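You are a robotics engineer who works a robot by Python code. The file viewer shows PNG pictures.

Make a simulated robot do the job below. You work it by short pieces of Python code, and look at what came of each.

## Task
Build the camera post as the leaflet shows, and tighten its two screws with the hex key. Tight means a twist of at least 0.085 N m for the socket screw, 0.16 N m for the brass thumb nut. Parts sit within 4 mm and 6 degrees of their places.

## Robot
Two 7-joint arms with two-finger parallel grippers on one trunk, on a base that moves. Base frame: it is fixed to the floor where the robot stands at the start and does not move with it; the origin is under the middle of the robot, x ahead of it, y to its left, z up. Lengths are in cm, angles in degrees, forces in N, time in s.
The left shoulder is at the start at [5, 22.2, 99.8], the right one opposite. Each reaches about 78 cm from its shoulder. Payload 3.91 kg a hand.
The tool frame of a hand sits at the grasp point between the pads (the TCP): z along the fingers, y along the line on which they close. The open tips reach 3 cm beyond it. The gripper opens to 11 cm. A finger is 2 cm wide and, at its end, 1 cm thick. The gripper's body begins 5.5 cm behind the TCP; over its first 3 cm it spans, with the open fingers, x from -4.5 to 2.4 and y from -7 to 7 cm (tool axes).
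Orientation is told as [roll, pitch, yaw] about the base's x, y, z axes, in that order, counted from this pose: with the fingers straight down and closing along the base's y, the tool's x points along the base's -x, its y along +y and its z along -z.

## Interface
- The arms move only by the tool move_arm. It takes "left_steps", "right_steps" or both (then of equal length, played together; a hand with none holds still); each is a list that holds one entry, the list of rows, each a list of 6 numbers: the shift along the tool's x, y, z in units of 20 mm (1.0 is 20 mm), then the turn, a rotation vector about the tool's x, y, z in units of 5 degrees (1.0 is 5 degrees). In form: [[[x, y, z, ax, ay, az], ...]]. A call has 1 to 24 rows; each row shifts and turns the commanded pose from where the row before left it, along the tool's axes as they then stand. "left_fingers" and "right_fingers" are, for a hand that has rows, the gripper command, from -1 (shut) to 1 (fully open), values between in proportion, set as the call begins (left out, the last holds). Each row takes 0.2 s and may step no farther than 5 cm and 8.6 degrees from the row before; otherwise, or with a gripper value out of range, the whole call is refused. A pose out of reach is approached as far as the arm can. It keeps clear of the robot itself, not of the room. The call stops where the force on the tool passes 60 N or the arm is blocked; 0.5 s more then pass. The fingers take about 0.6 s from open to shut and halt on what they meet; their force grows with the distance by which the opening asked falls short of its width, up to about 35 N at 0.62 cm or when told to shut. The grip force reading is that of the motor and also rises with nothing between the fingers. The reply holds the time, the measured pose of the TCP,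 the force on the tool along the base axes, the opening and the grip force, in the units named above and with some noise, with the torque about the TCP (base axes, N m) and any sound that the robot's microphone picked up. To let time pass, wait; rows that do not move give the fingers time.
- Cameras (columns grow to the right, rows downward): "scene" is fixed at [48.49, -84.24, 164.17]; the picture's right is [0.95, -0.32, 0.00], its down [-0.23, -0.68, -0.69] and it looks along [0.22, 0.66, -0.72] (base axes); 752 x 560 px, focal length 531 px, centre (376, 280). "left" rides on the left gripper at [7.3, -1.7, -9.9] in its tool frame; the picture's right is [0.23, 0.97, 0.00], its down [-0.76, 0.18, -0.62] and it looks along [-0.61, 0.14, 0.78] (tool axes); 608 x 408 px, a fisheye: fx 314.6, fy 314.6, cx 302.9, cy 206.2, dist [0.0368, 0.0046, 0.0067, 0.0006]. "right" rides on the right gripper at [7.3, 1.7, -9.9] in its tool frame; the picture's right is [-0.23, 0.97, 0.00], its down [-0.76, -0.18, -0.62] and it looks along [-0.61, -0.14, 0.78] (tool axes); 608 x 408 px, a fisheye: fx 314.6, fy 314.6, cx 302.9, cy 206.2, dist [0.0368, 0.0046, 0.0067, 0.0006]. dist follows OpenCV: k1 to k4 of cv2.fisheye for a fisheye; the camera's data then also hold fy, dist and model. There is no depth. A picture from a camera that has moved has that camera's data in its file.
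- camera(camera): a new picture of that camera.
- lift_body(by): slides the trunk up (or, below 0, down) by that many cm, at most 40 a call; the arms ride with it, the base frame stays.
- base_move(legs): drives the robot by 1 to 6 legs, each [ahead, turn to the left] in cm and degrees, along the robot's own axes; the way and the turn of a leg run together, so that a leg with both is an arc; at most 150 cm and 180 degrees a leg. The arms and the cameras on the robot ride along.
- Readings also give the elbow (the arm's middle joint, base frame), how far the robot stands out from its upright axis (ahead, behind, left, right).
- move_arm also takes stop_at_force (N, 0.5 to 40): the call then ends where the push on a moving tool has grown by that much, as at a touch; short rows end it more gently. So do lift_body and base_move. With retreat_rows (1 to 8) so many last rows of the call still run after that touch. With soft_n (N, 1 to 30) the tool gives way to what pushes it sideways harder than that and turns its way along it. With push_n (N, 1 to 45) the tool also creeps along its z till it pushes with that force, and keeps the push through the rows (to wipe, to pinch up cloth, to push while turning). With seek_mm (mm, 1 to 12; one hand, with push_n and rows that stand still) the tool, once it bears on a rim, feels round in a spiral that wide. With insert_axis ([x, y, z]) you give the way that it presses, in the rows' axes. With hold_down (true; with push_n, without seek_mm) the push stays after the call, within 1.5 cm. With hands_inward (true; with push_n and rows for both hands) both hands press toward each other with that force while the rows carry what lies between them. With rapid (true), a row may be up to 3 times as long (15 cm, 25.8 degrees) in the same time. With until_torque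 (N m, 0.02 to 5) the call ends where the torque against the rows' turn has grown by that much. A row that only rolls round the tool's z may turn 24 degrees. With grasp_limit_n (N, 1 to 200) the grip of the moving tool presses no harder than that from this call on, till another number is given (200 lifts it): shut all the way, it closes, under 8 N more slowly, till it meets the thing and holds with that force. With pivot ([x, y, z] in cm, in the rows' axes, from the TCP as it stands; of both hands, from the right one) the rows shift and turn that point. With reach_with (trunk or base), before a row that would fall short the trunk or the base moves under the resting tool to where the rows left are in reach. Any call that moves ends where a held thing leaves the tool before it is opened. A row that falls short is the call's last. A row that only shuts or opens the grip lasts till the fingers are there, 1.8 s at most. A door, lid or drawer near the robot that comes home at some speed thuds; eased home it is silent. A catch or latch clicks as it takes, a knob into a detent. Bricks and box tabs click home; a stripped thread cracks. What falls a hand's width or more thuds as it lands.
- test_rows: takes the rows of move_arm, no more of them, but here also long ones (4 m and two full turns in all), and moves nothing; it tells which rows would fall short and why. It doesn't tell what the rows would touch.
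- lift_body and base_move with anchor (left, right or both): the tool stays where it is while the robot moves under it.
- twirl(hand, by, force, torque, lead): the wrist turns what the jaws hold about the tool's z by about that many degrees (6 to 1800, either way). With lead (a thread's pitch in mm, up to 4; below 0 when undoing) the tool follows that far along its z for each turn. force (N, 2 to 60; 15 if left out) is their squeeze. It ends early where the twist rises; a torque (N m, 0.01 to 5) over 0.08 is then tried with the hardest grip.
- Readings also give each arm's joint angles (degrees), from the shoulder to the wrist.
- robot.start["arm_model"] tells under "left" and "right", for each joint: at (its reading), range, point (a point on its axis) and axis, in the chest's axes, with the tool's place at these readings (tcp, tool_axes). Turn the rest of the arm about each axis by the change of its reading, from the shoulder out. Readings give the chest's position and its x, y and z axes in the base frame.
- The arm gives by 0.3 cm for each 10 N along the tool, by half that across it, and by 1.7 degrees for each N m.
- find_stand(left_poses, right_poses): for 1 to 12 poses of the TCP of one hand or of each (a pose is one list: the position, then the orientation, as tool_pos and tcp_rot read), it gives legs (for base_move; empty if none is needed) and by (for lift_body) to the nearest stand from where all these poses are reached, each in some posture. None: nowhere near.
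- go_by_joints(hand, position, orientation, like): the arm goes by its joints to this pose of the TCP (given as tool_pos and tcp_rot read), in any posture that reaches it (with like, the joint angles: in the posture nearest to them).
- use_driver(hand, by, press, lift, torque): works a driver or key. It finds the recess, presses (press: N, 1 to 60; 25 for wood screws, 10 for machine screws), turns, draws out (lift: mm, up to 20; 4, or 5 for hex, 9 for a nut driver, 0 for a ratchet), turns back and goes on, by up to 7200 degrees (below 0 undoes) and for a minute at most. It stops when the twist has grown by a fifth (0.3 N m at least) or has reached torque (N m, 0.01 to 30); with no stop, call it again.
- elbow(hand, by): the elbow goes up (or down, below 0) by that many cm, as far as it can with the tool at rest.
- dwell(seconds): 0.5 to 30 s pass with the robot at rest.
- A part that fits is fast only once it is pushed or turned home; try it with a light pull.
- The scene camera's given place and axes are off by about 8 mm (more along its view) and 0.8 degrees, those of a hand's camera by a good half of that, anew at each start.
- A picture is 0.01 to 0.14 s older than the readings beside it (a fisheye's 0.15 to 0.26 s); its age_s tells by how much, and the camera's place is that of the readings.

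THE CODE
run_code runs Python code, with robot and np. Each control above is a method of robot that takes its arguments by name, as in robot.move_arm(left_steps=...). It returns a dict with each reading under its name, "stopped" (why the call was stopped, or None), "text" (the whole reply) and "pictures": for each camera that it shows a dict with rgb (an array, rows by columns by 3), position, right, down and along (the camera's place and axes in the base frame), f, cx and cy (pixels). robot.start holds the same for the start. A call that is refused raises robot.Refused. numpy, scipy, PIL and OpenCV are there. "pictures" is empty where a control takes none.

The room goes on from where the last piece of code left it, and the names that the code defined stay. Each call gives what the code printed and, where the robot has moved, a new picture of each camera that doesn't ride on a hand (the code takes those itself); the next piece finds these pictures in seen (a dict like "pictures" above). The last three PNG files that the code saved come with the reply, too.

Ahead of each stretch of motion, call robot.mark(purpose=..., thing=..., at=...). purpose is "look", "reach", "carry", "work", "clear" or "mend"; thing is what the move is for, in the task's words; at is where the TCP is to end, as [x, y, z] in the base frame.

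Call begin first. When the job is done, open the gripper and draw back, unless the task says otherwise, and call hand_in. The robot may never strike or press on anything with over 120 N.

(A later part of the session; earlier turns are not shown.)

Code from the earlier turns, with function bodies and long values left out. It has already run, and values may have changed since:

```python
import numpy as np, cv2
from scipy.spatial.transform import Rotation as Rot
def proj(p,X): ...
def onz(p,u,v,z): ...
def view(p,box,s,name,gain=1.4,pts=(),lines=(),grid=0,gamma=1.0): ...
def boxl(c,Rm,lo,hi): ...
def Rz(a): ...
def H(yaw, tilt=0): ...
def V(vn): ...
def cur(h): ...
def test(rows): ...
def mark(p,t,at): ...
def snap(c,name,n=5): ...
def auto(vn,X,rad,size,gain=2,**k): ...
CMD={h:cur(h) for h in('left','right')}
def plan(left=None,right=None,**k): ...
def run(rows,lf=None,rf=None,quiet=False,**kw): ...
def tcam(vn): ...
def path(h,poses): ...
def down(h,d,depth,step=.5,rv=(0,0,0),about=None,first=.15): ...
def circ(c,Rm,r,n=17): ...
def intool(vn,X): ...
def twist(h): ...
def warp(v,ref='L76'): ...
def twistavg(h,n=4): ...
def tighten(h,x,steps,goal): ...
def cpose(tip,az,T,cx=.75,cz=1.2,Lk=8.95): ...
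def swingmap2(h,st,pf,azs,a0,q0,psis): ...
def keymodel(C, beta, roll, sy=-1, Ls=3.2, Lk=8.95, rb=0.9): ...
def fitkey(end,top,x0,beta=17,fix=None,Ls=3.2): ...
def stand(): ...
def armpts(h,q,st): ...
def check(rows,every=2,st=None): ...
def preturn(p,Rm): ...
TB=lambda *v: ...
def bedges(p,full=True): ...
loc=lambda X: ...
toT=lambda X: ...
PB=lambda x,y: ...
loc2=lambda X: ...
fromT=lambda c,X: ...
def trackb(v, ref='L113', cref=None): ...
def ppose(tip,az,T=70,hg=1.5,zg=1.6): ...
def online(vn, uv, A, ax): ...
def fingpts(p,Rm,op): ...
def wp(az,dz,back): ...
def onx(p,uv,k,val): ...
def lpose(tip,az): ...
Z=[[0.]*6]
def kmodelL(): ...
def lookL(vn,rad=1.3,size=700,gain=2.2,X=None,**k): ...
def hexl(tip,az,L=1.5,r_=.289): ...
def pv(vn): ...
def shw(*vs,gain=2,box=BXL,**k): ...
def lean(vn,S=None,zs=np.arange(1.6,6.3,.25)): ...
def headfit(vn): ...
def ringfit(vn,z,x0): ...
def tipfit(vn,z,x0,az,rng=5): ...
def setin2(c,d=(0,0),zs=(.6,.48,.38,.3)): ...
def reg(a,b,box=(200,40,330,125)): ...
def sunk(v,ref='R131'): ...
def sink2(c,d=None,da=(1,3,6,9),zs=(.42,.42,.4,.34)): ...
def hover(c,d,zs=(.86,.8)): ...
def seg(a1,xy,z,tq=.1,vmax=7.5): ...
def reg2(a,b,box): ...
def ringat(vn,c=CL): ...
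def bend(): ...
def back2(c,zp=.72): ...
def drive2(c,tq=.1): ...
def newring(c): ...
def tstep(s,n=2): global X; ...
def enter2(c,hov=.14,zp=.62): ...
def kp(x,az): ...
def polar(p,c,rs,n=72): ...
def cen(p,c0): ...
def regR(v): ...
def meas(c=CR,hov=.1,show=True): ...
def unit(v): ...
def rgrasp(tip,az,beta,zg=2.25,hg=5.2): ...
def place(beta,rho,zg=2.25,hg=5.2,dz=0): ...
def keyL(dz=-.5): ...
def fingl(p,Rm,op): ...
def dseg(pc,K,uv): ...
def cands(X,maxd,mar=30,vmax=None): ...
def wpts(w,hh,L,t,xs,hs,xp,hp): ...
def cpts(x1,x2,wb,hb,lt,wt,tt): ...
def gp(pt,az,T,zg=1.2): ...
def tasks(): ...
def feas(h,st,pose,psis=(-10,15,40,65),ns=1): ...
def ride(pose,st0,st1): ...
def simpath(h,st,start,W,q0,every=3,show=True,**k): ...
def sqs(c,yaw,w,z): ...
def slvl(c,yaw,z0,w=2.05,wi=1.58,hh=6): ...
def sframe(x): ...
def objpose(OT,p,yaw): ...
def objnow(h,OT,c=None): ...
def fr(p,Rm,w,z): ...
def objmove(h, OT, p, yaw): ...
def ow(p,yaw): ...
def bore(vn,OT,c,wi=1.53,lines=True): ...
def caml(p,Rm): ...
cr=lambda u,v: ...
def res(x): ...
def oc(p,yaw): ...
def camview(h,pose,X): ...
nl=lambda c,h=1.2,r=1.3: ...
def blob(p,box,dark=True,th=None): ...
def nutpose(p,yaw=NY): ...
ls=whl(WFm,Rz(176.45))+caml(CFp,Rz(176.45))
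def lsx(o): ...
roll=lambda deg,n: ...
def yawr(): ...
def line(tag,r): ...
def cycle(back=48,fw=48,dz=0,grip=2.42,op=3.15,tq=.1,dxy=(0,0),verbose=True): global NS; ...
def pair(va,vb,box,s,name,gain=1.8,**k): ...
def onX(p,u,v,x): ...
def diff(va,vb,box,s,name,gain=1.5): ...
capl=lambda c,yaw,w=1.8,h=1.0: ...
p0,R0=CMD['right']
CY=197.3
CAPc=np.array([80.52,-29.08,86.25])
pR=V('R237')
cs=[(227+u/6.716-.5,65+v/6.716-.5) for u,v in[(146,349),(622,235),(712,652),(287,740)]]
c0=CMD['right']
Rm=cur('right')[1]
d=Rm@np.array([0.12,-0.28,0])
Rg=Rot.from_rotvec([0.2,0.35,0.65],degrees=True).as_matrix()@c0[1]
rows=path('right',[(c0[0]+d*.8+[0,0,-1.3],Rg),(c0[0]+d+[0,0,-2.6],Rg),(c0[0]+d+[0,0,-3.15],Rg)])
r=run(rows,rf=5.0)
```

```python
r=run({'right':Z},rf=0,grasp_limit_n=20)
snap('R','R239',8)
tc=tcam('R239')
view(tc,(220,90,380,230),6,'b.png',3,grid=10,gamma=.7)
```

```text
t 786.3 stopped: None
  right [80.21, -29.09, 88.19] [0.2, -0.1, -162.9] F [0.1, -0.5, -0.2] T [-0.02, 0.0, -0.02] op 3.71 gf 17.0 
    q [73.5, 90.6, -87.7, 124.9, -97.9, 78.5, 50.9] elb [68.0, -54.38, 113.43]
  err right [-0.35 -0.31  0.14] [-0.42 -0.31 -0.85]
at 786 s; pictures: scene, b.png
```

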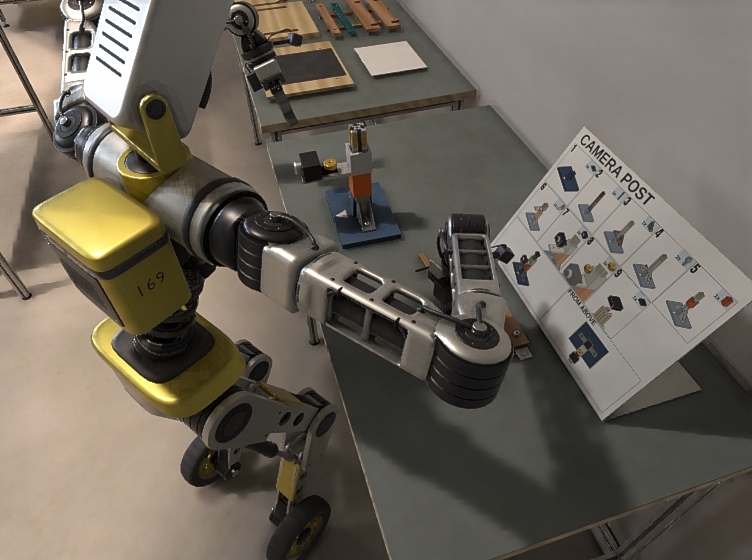

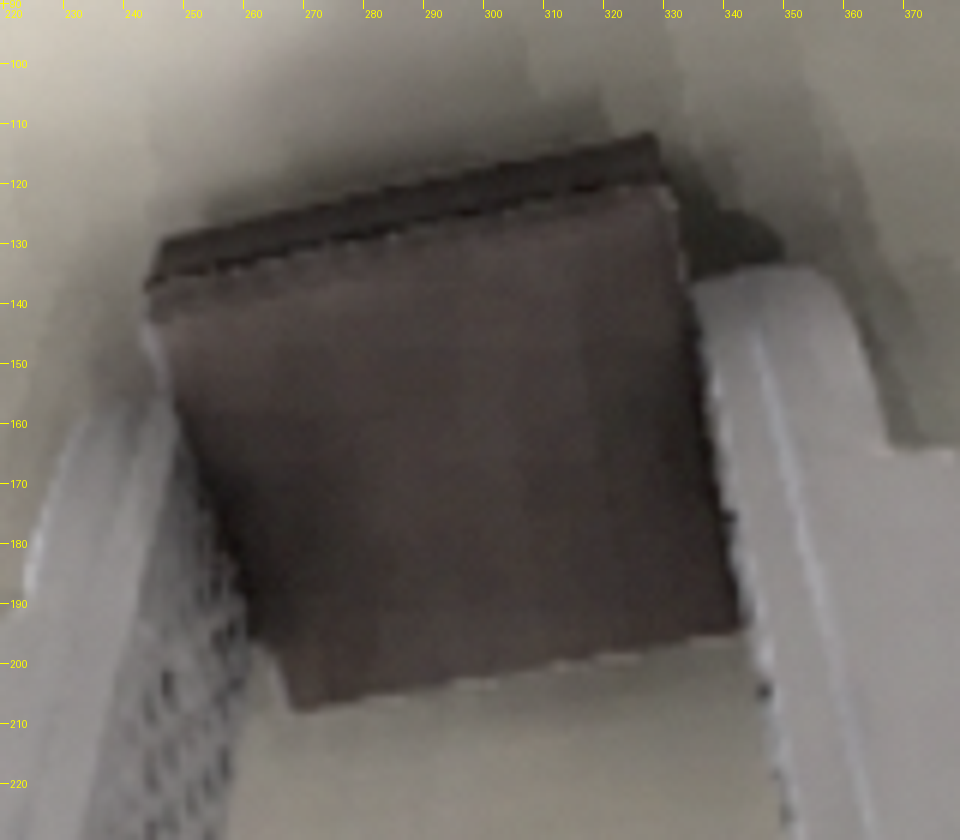

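```python
from scipy.optimize import least_squares
obs=[((1,-1,0),(243.5,143.5)),((1,1,0),(332.5,125)),((-1,1,0),(344.5,194.5)),((-1,-1,0),(268.5,208.5)),((1,-1,1),(246.5,129.5)),((1,1,1),(328.5,111.5))]
for w in(1.86,1.9):
    f=lambda x:np.concatenate([proj(tc,np.array(x[:3])+Rz(x[4])@np.array([a*w,b*w,c*x[3]]))-np.array(uv) for (a,b,c),uv in obs])
    s=least_squares(f,[0.3,0,2,1.2,0]); print(w,s.x,np.abs(s.fun).max())
KT_=np.array([s.x[0]-.04,s.x[1],3.15])
Rp=H(176.45,0)
PT=np.array([72.95,5.3,107.8])
def cappose(p): return np.array(p,float)-Rp@KT_,Rp
g=cappose(PT+[0,0,4.5]); print(g[0])
c0=CMD['right']
rows=plan(right=[(c0[0]+[-.2,.3,4.0],c0[1]),(np.array([77.5,-20,104.0]),H(191,0)),(np.array([73.8,-6,114.5]),H(180,0)),g],vs=4.2)
r=test(rows); check(rows,2)
```

```text
1.86 [ 0.2   0.02  1.89  1.3  -0.  ] 1.6068215600119515
1.9 [ 0.05 -0.02  2.15  1.32 -0.  ] 1.606821526154306
[ 72.94   5.28 115.45]
{'right': 13} every row is in reach
0 r [ 80. -29.  91.] elb [ 68. -54. 114.] post 24 e0.0 arms 32
2 r [ 79. -26.  98.] elb [ 70. -53. 113.] post 21 e0.0 arms 32
4 r [ 78. -20. 104.] elb [ 74. -48. 117.] post 15 e0.0 arms 32
6 r [ 76. -15. 110.] elb [ 76. -43. 123.] post 12 e0.0 arms 27
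8 r [ 74.  -8. 114.] elb [ 76. -36. 128.] post 10 e0.0 arms 21
10 r [ 73.   0. 115.] elb [ 75. -28. 131.] post 3 e0.0 arms 15
12 r [ 73.   5. 115.] elb [ 74. -23. 131.] post 2 e0.0 arms 12
{'right': array([ 127.,   18., -103.,   82.,  -55.,   95.,   99.])}
at 786 s; pictures: scene
```

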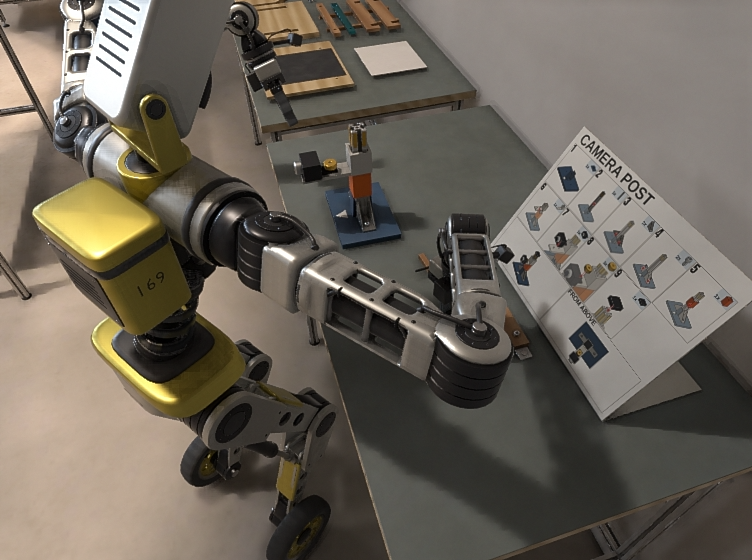

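```python
KT_=np.array([0.18,0.02,3.17])
g=cappose(PT+[0,0,3.0]); Rcor=Rot.from_rotvec([0.2,0.2,0.7],degrees=True).as_matrix()
rows=plan(right=[(c0[0]+[-.2,.3,4.0],c0[1]),(np.array([77.5,-20,104.0]),H(191,0)),(np.array([73.8,-6,114.0]),H(180,0)),(g[0],Rcor@g[1])],vs=4.2)
r=test(rows); assert 'every row is in reach' in r['text']
mark('carry','cap',cappose(PT+[0,0,-.8])[0])
r=run(rows)
snap('R','R240',8); snap('L','L159',4); snap('S','S229',5)
pR=V('R240')
view(pR,(0,0,608,408),1.6,'a.png',1.5)
pl=lambda c: fr(np.array(c,float),Rz(176.45),1.5,0)+circ(np.array(c,float),np.eye(3),.33)+fr(np.array([c[0],c[1],103.35]),Rz(176.45),2.18,0)
view(pR,(220,40,380,200),6,'b.png',2,grid=10,gamma=.8,lines=pl(PT))
auto('S229',PT+[0,0,1],6,800,gain=1.6,lines=pl(PT)).save('c.png')
print(intool('R240',PT))
```

```text
{'right': 13} every row is in reach
t 789.4 stopped: None
  right [72.8, 5.36, 113.88] [-0.1, 0.0, 176.4] F [0.1, 0.0, 0.3] T [0.0, 0.01, -0.01] op 3.71 gf 17.2 
    q [115.2, 18.8, -88.2, 84.3, -66.9, 101.9, 104.8] elb [76.56, -22.49, 126.07]
  err right [ 0.03  0.03 -0.09] [-0.1  -0.21 -0.75]
[ 0.16 -0.04  5.97]
at 789 s; pictures: scene, a.png, b.png, c.png
```

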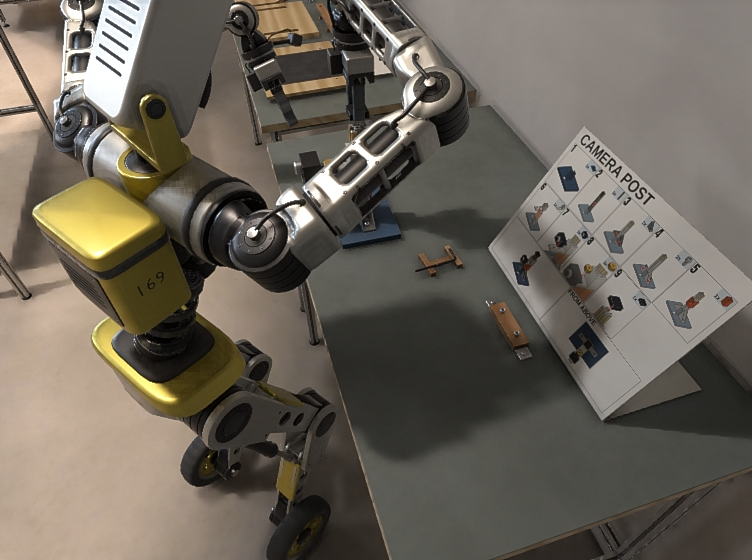

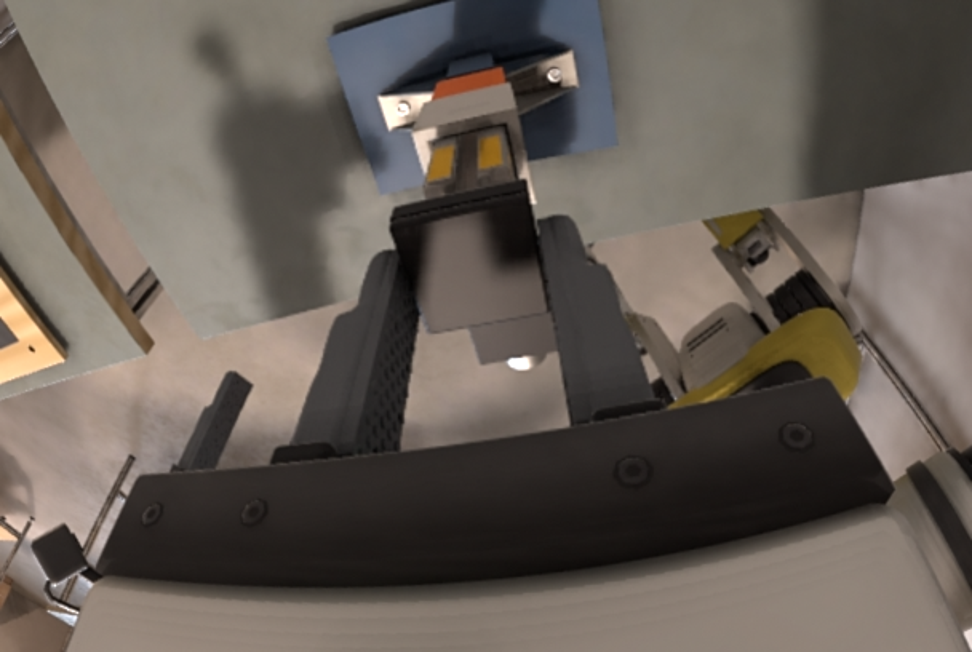

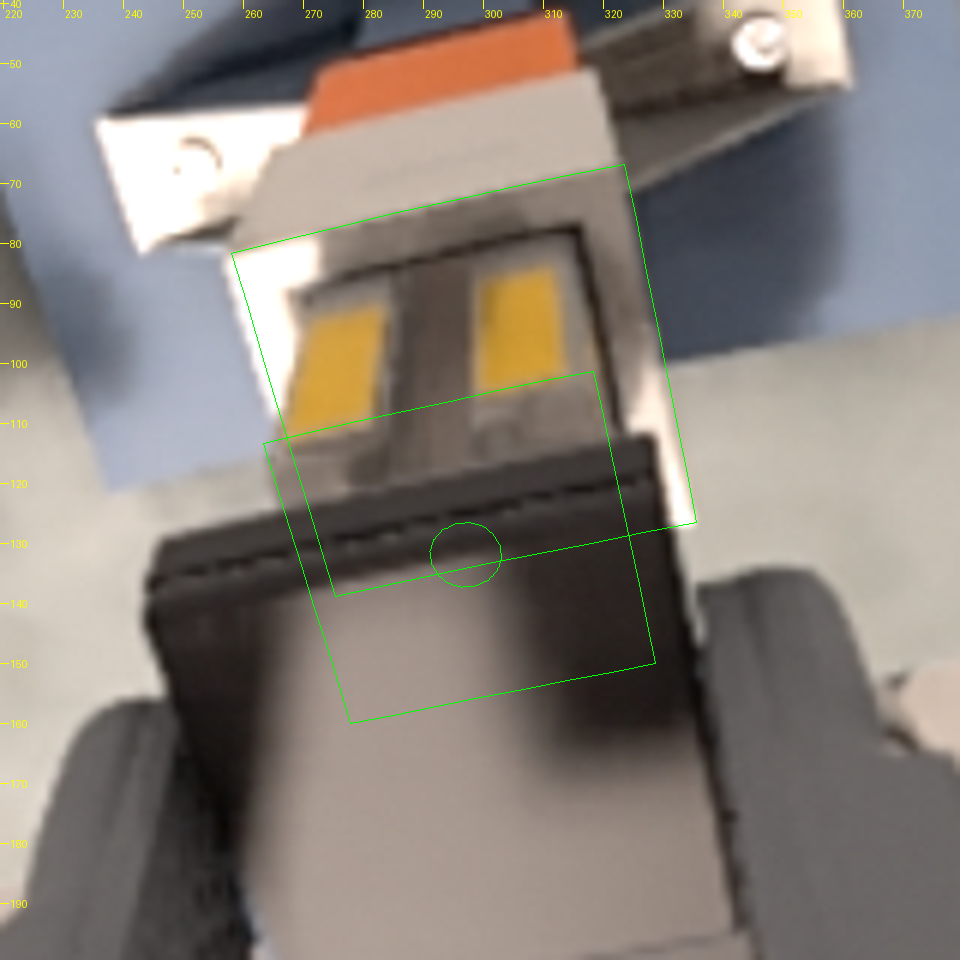

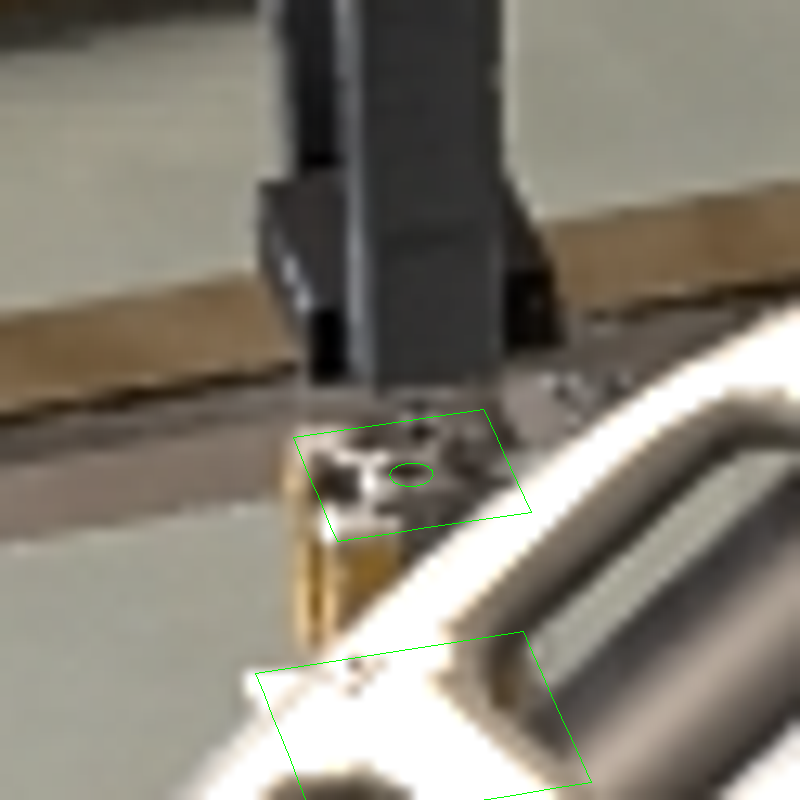

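```python
c0=CMD['right']; d=np.array([-0.12,0.07,0])
rows=path('right',[(c0[0]+d+[0,0,-1.0],c0[1]),(c0[0]+d+[0,0,-2.0],c0[1]),(c0[0]+d+[0,0,-2.4],c0[1])])
r=run(rows)
snap('R','R241',8); snap('L','L160',6); snap('S','S230',5)
pR=V('R241')
view(pR,(220,40,380,200),6,'b.png',2,grid=10,gamma=.8,lines=pl(PT))
auto('L160',PT,3.5,900,gain=1.8,gamma=.8,say=True).save('a.png')
auto('S230',PT+[0,0,0],5,800,gain=1.6).save('c.png')
print(intool('R241',PT))
```

```text
t 790.3 stopped: None
  right [72.66, 5.34, 111.46] [-0.1, 0.0, 176.4] F [0.5, -0.6, -0.6] T [0.01, 0.03, -0.01] op 3.71 gf 17.5 
    q [113.1, 19.6, -89.2, 87.3, -68.5, 99.2, 106.0] elb [77.17, -22.48, 125.21]
  err right [ 0.01 -0.06 -0.11] [-0.1  -0.21 -0.75]
L160 (551, 22) 9.783
[0.28 0.01 3.57]
at 790 s; pictures: scene, b.png, a.png, c.png
```

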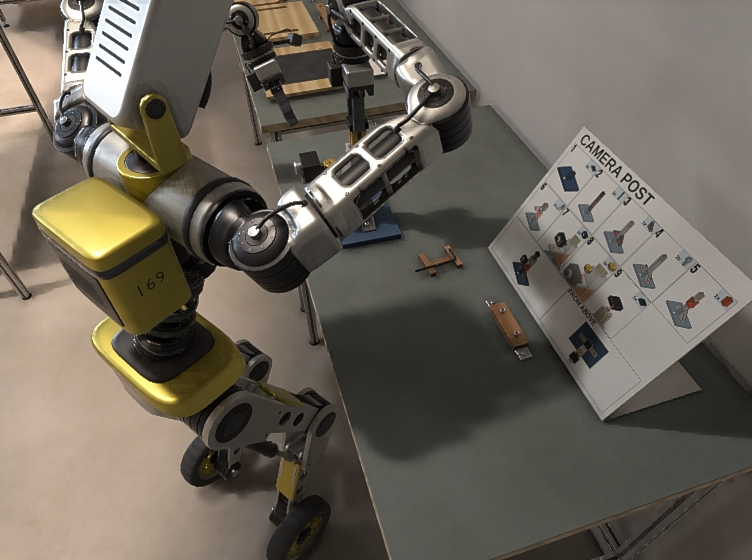

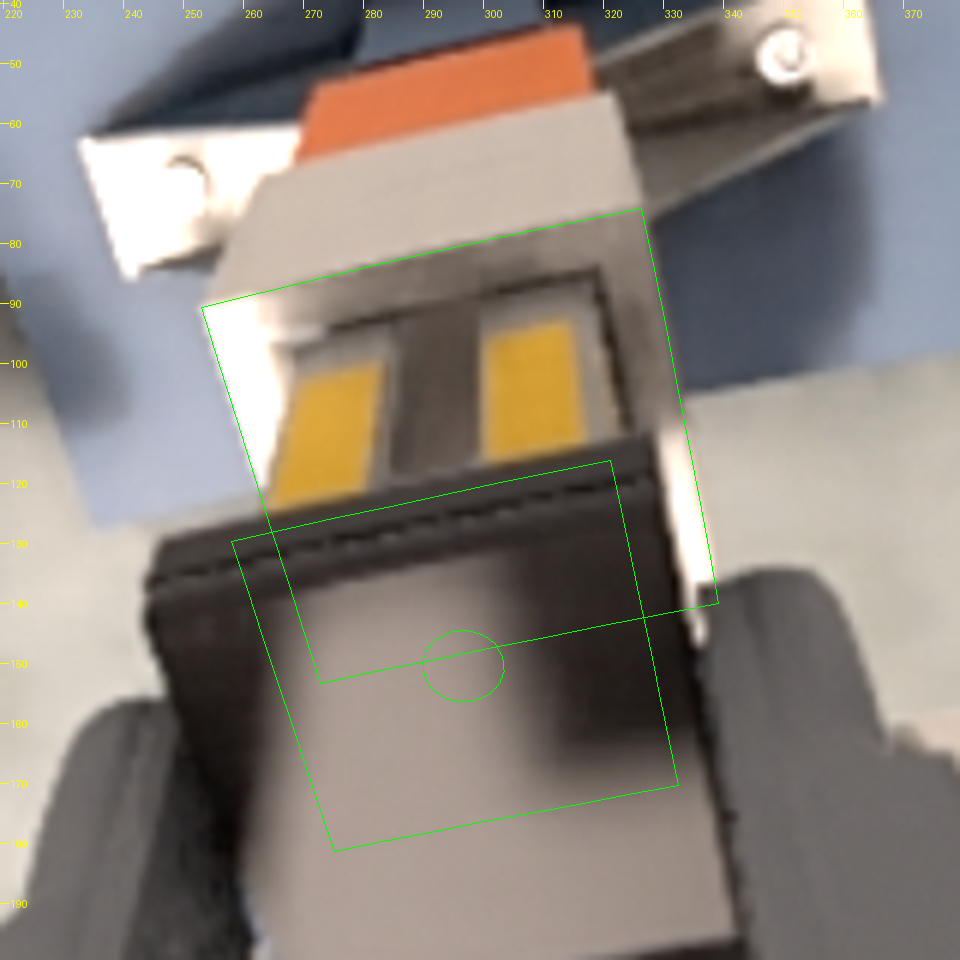

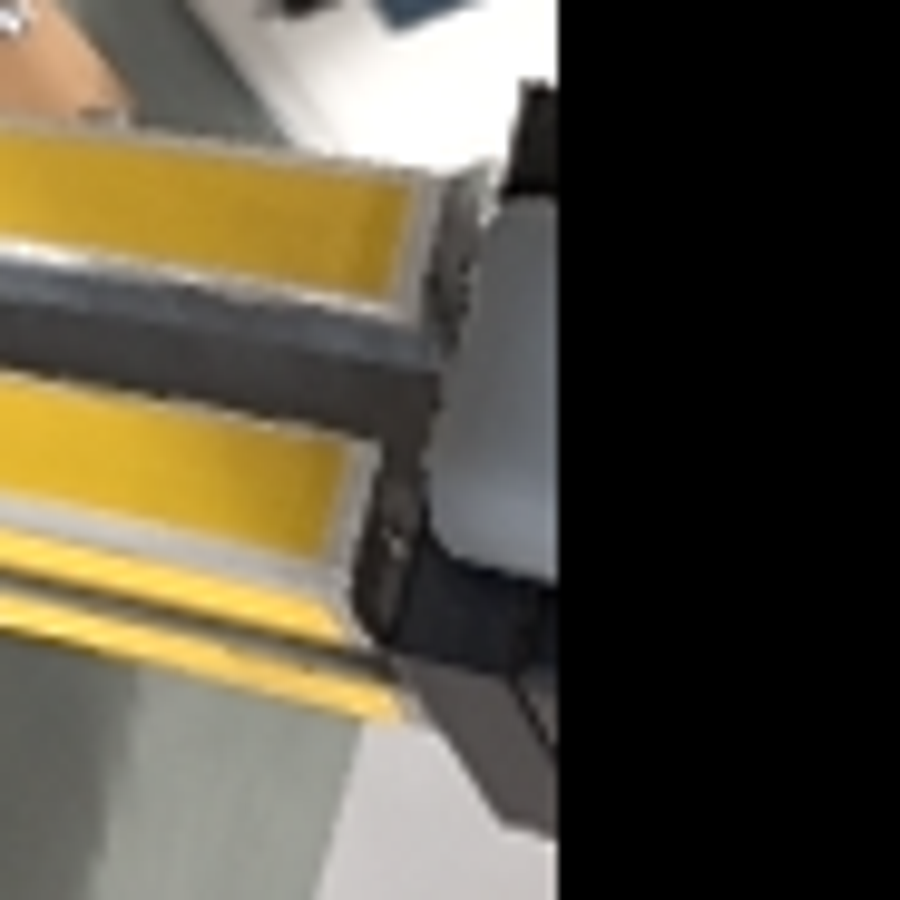

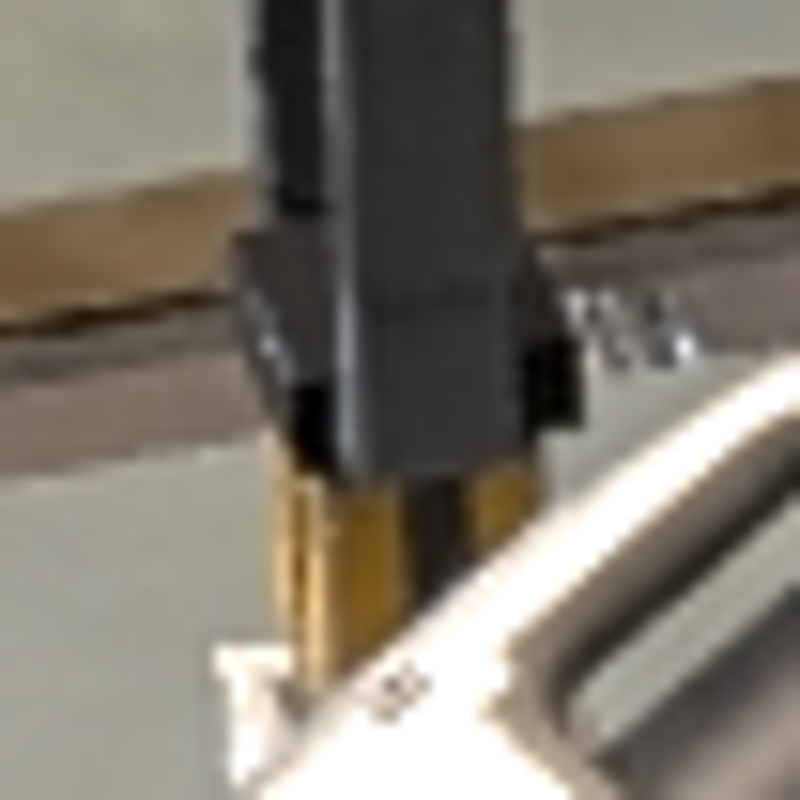

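```python
Pp=np.array([72.8,5.3,107.75])
def bl(c,w,z0,z1): return boxl(np.array(c,float),Rz(176.45),(-w,-w,z0),(w,w,z1))
auto('L160',PT,3.5,900,gain=1.8,gamma=.8,say=True,lines=bl(Pp,1.5,-4.4,0)+bl(Pp,1.86,.4,1.65)).save('a.png')
auto('S230',PT+[0,0,0],5,800,gain=1.6,lines=bl(Pp,1.5,-4.4,0)+bl(Pp,1.86,.4,1.65)).save('c.png')
auto('L158',PT,3.5,900,gain=1.8,gamma=.8,say=True,lines=bl(Pp,1.5,-4.4,0)).save('b.png')
```

```text
L160 (551, 22) 9.783
L158 (551, 22) 9.783
at 790 s; pictures: a.png, c.png, b.png
```

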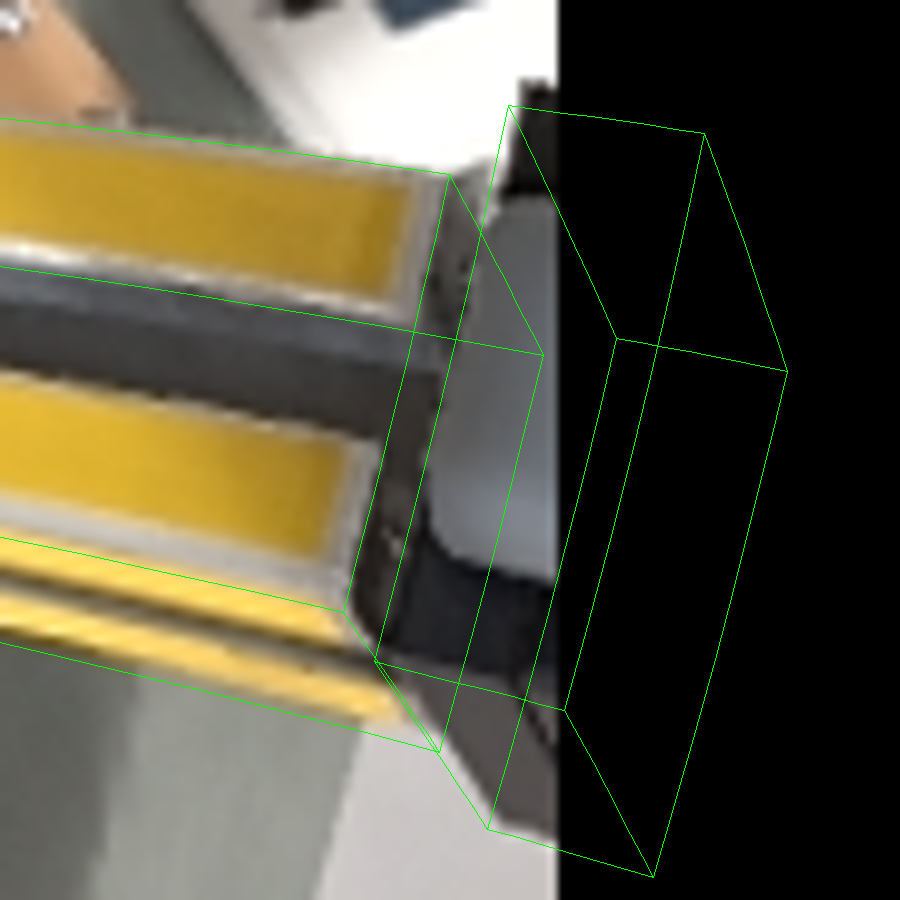

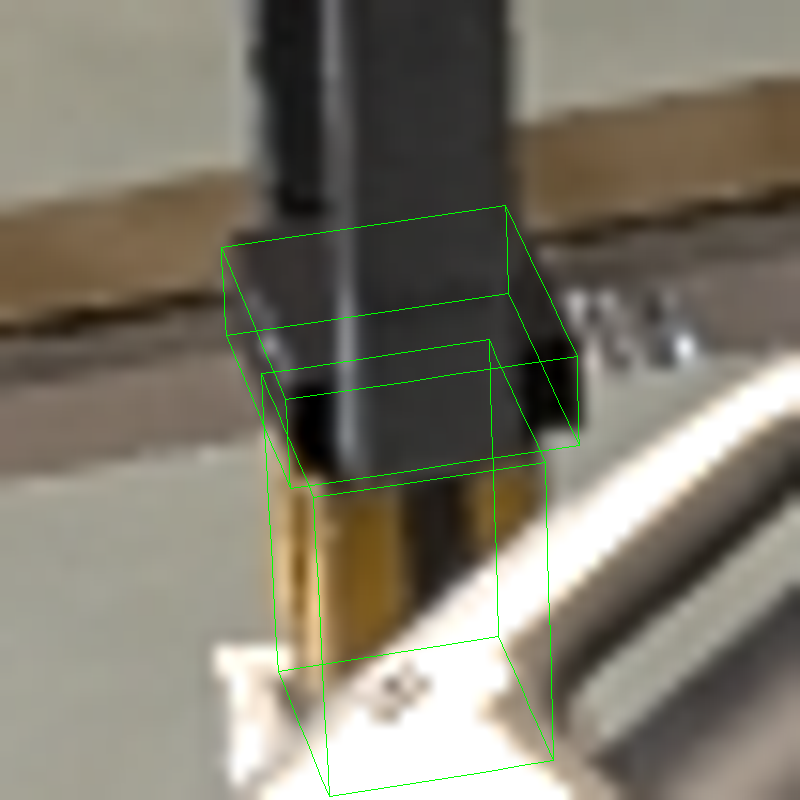

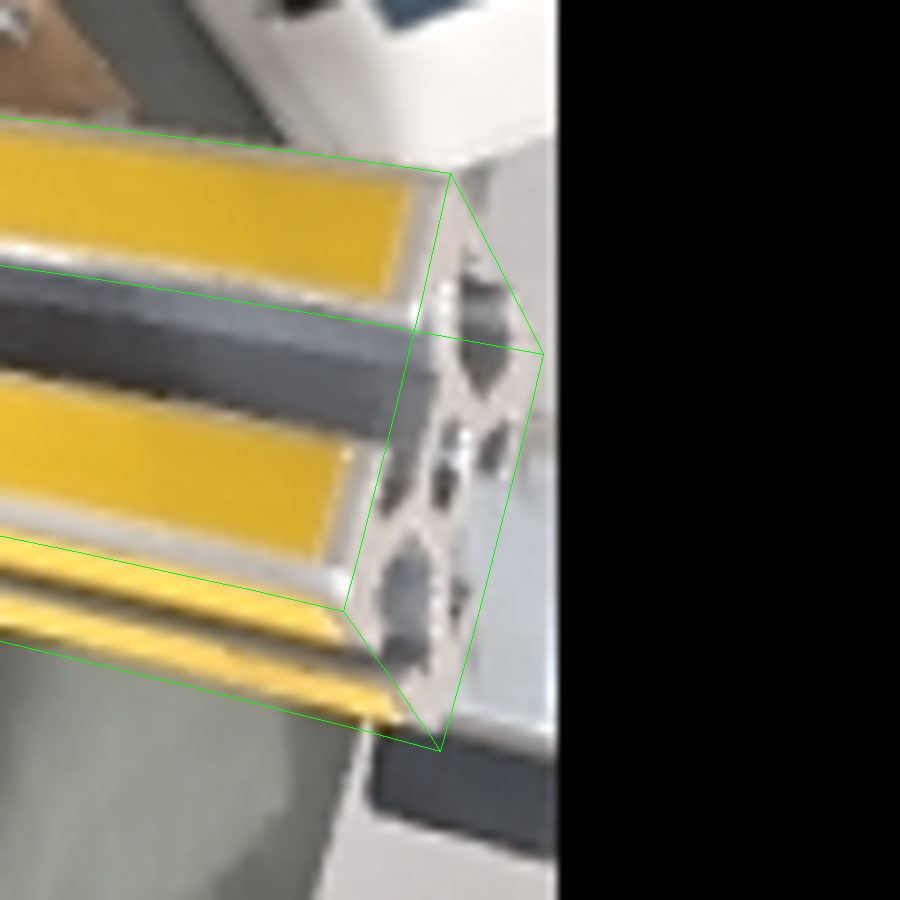

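```python
rows=down('right',(-0.11,0.02,0),1.8,step=.18,first=.05)
r=run(rows,soft_n=2,stop_at_force=6)
snap('R','R242',6); snap('L','L161',6); snap('S','S231',5)
pR=V('R242')
view(pR,(220,40,380,200),6,'b.png',2,grid=10,gamma=.8,lines=pl(PT))
auto('L161',PT,3.5,900,gain=1.8,gamma=.8,say=True,lines=bl(Pp,1.5,-4.4,0)+bl(Pp,1.86,-.85,.4)).save('a.png')
print(intool('R242',PT))
```

```text
t 792.2 stopped: stopped in row 7 (right hand): the force on the tool changed by as much as was asked; the commanded pose now lies on the row's line, as far along as the tool got
  right [72.6, 5.45, 110.97] [-0.1, 0.0, 176.4] F [0.6, 0.5, 0.7] T [0.0, -0.03, 0.02] op 3.71 gf 17.3 
    q [112.6, 19.6, -89.4, 87.8, -68.9, 98.7, 106.4] elb [77.06, -22.71, 124.76]
  err right [0. 0. 0.] [0. 0. 0.]
L161 (551, 21) 9.783
[ 0.43 -0.01  3.1 ]
at 792 s; pictures: scene, b.png, a.png
```

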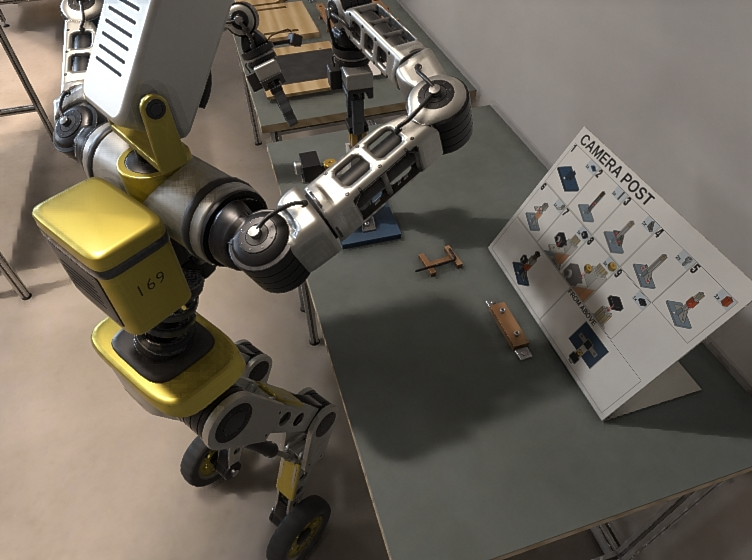

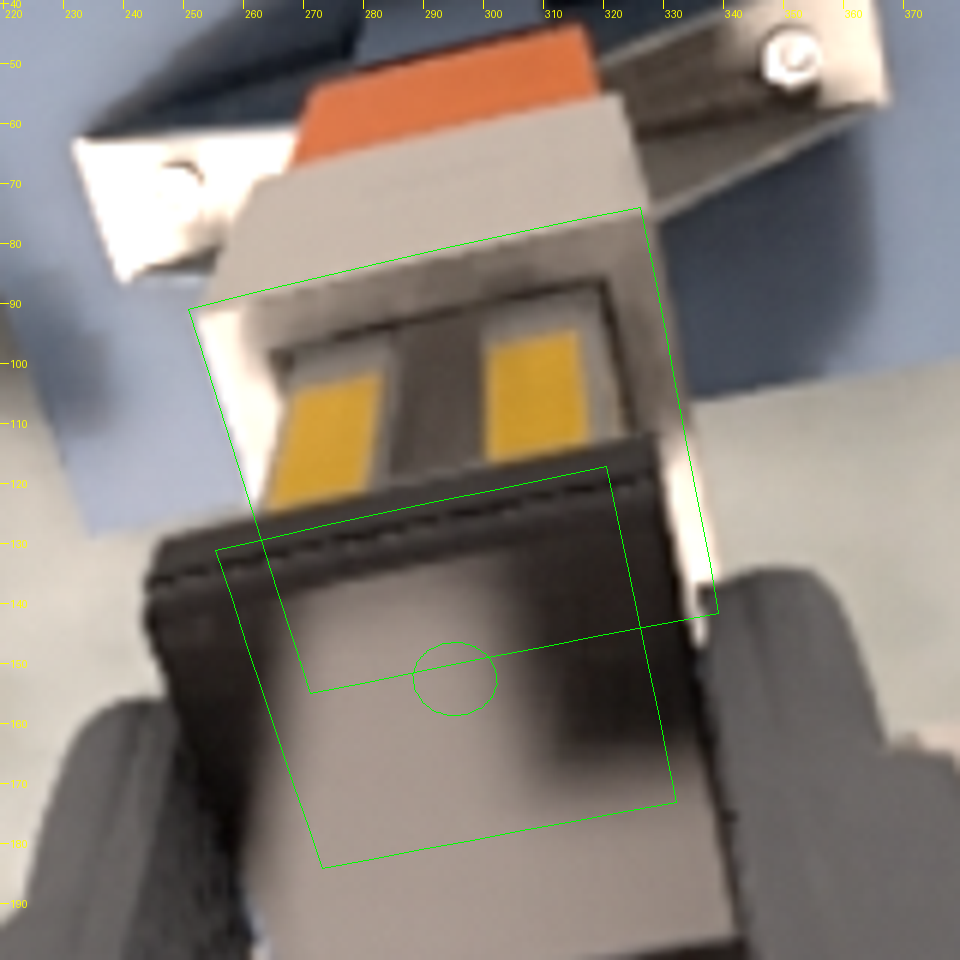

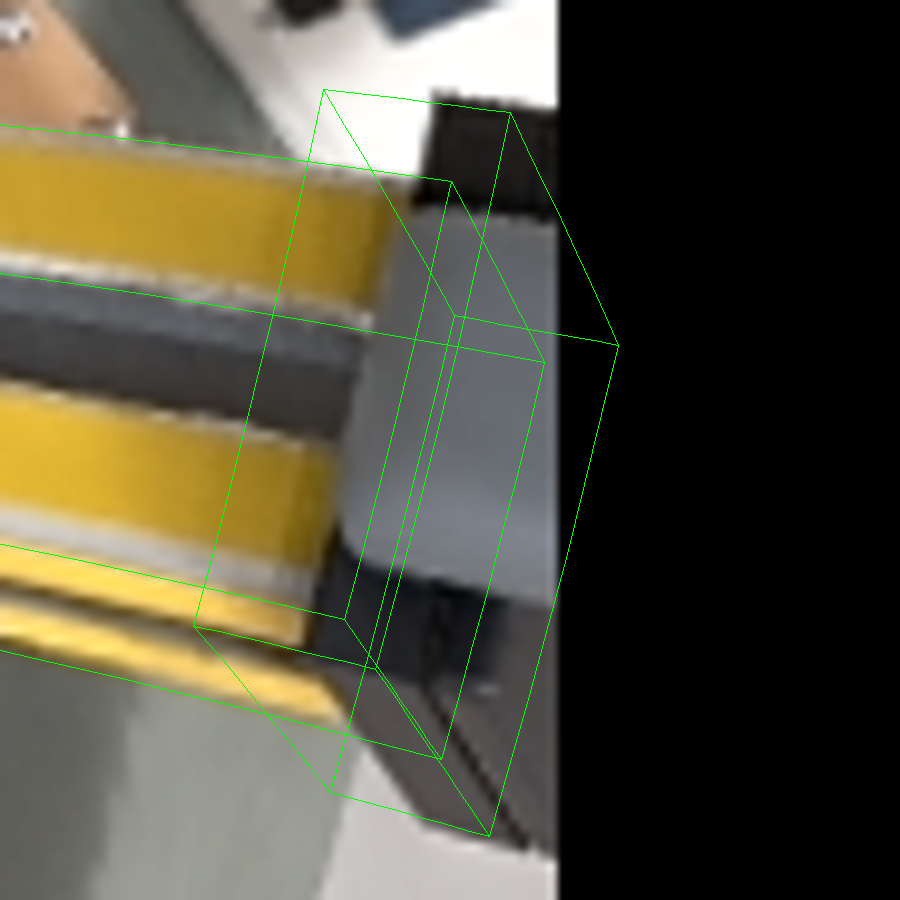

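```python
mark('work','cap',(72.6,5.45,110.1))
r=run({'right':Z*6},rf=0,grasp_limit_n=35,push_n=9,soft_n=2)
snap('R','R243',6); snap('L','L162',6)
auto('L162',PT,3.5,900,gain=1.8,gamma=.8,say=True,lines=bl(Pp,1.5,-4.4,0)+bl(Pp,1.86,-.85,.4)).save('a.png')
view(V('R243'),(220,40,380,220),5,'b.png',2,grid=10,gamma=.8,lines=pl(PT))
```

```text
t 793.5 stopped: None
  right [72.59, 5.42, 110.93] [-0.1, 0.3, 176.6] F [0.3, -0.9, 8.1] T [-0.12, -0.08, 0.02] op 3.71 gf 33.7 
    q [112.7, 19.6, -89.5, 88.1, -69.2, 98.7, 106.5] elb [77.06, -22.71, 124.76]
  err right [0. 0. 0.] [0. 0. 0.]
L162 (551, 21) 9.783
at 794 s; pictures: scene, a.png, b.png
```

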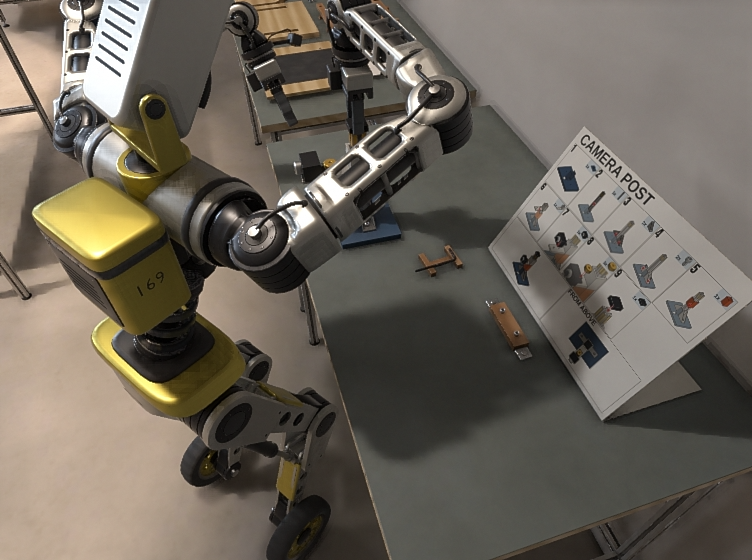

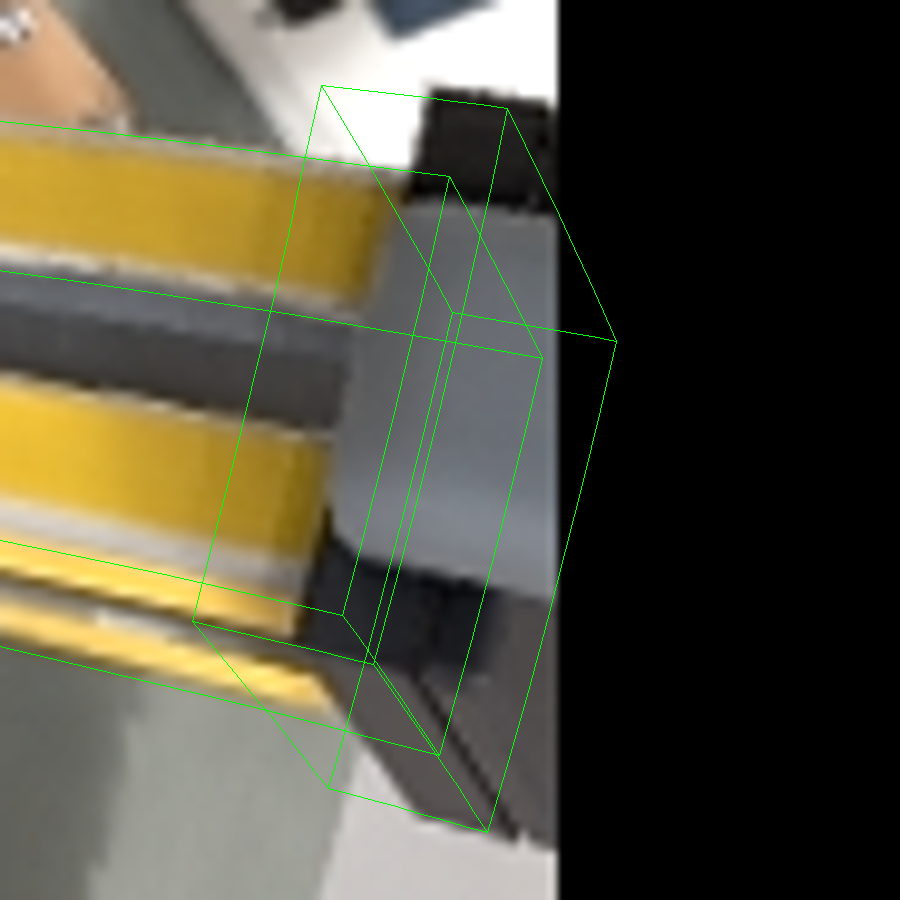

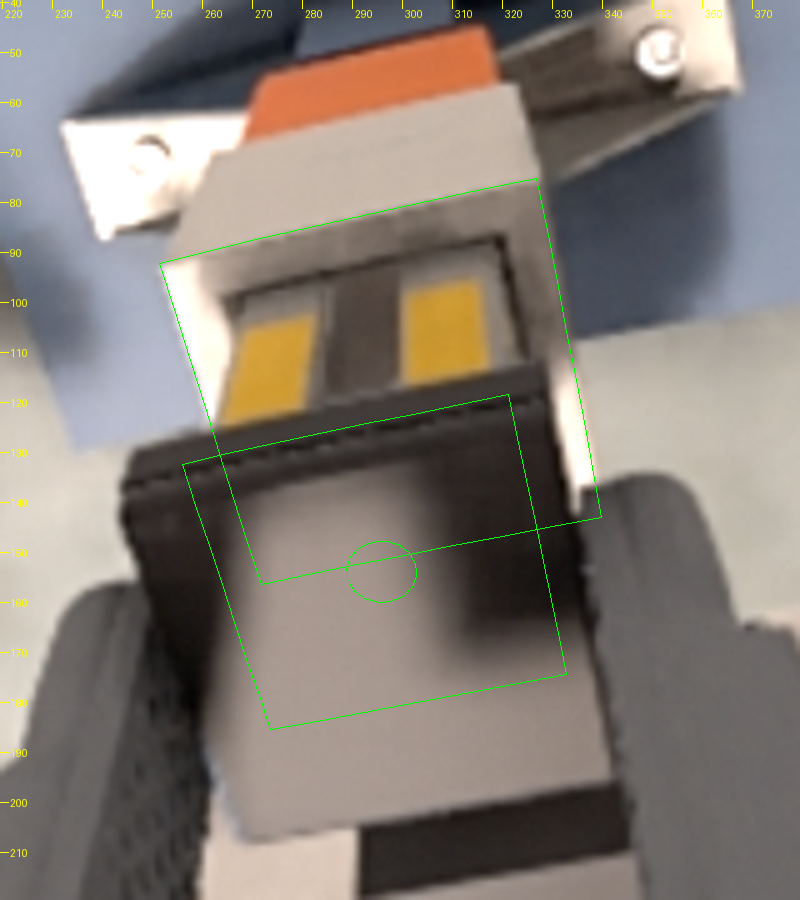

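```python
c0=CMD['right']
r=run(path('right',[(c0[0]+[0,0,.35],c0[1]),(c0[0]+[0.02,-.13,.38],c0[1])]),quiet=True); line('u',r)
r=run({'right':Z*8},push_n=9,soft_n=2)
snap('R','R244',6); snap('L','L163',6)
auto('L163',PT,3.5,900,gain=1.8,gamma=.8,say=True,lines=bl(Pp,1.5,-4.4,0)+bl(Pp,1.86,-.85,.4)).save('a.png')
view(V('R244'),(220,40,380,220),5,'b.png',2,grid=10,gamma=.8,lines=pl(PT))
```

```text
u 794.2 [72.55, 5.39, 110.81] yaw 176.6 F [0.8, 0.2, 0.9] T [0.02, -0.04, 0.01] op 3.71 gf 34.0  []
t 796.0 stopped: None
  right [72.63, 5.34, 110.18] [-0.1, 0.3, 176.6] F [1.3, -0.6, 7.9] T [-0.08, -0.02, 0.05] op 3.71 gf 34.0 
    q [112.0, 20.1, -89.8, 89.0, -69.7, 97.9, 106.7] elb [77.14, -22.75, 124.48]
  err right [0. 0. 0.] [0. 0. 0.]
L163 (551, 21) 9.783
at 796 s; pictures: scene, a.png, b.png
```

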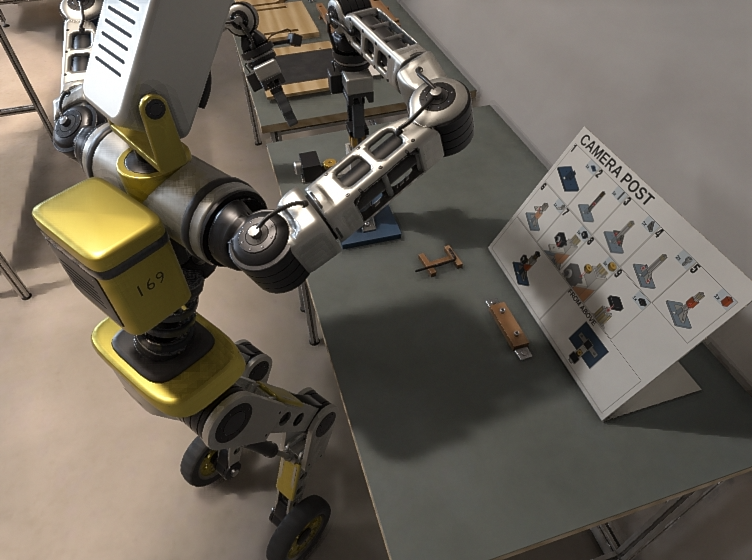

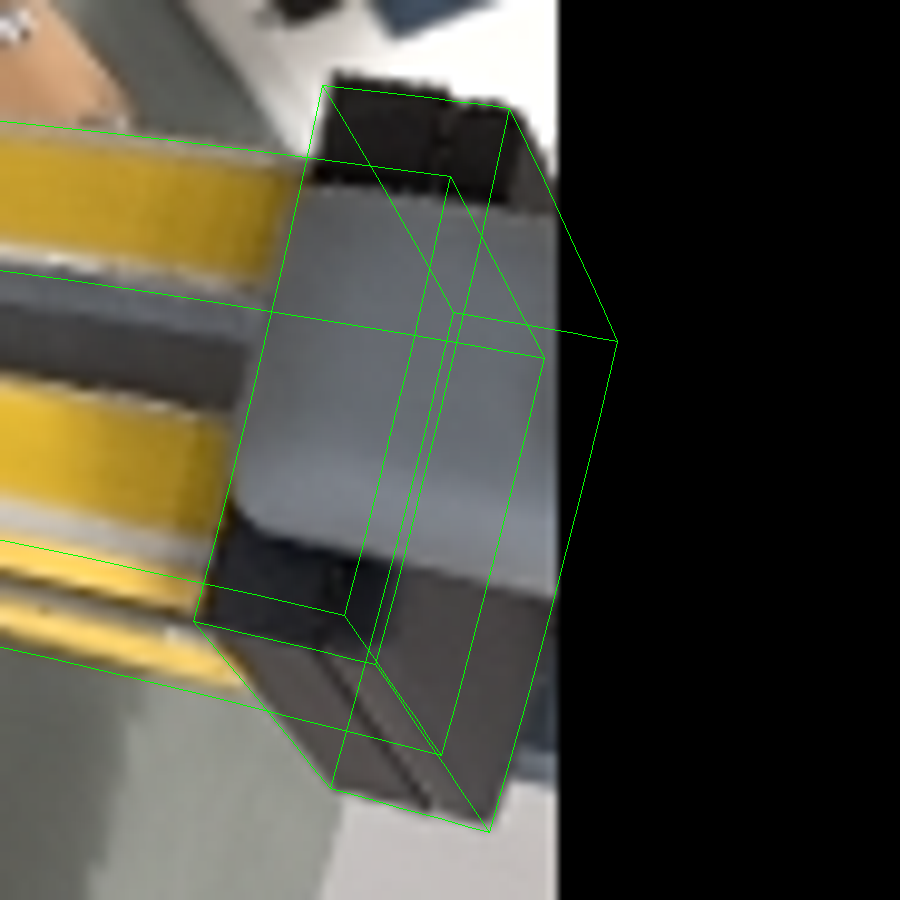

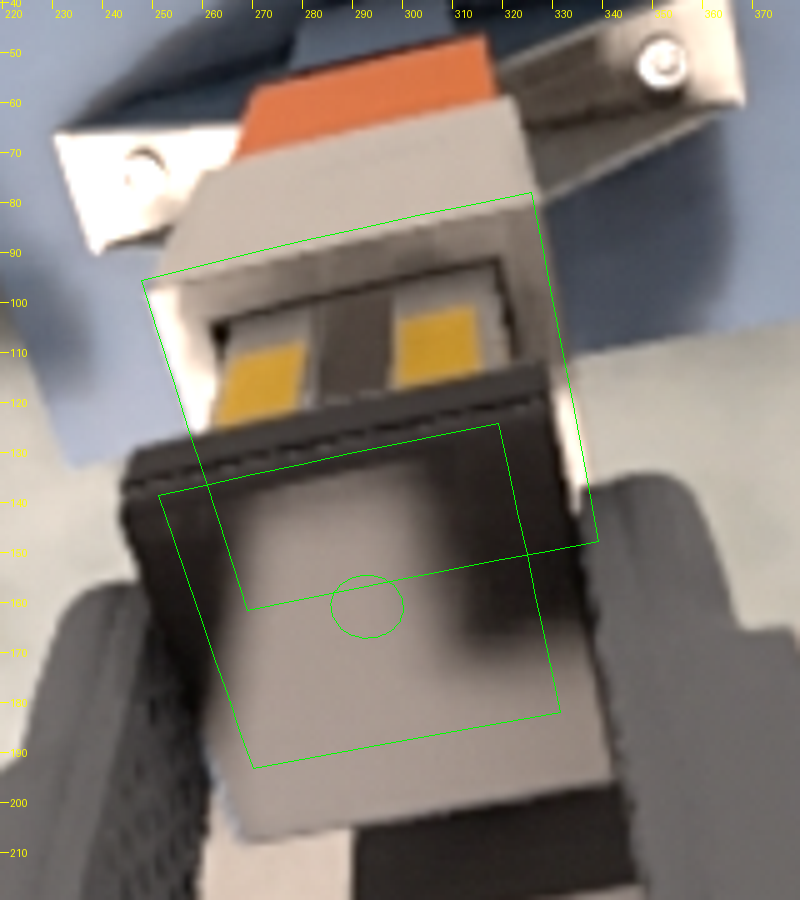

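```python
r=run({'right':Z*5},push_n=18,soft_n=3)
snap('L','L164',6)
pair('L163','L164',(551,21,608,113),9.7,'a.png',1.8,gamma=.8)
```

```text
t 797.2 stopped: None
  right [72.63, 5.33, 110.17] [-0.2, 0.4, 176.6] F [2.3, 0.0, 19.0] T [-0.18, 0.01, 0.04] op 3.71 gf 33.9 
    q [112.0, 20.1, -89.8, 89.1, -69.8, 97.9, 106.7] elb [77.32, -22.69, 124.64]
  err right [0. 0. 0.] [0. 0. 0.]
at 797 s; pictures: scene, a.png
```

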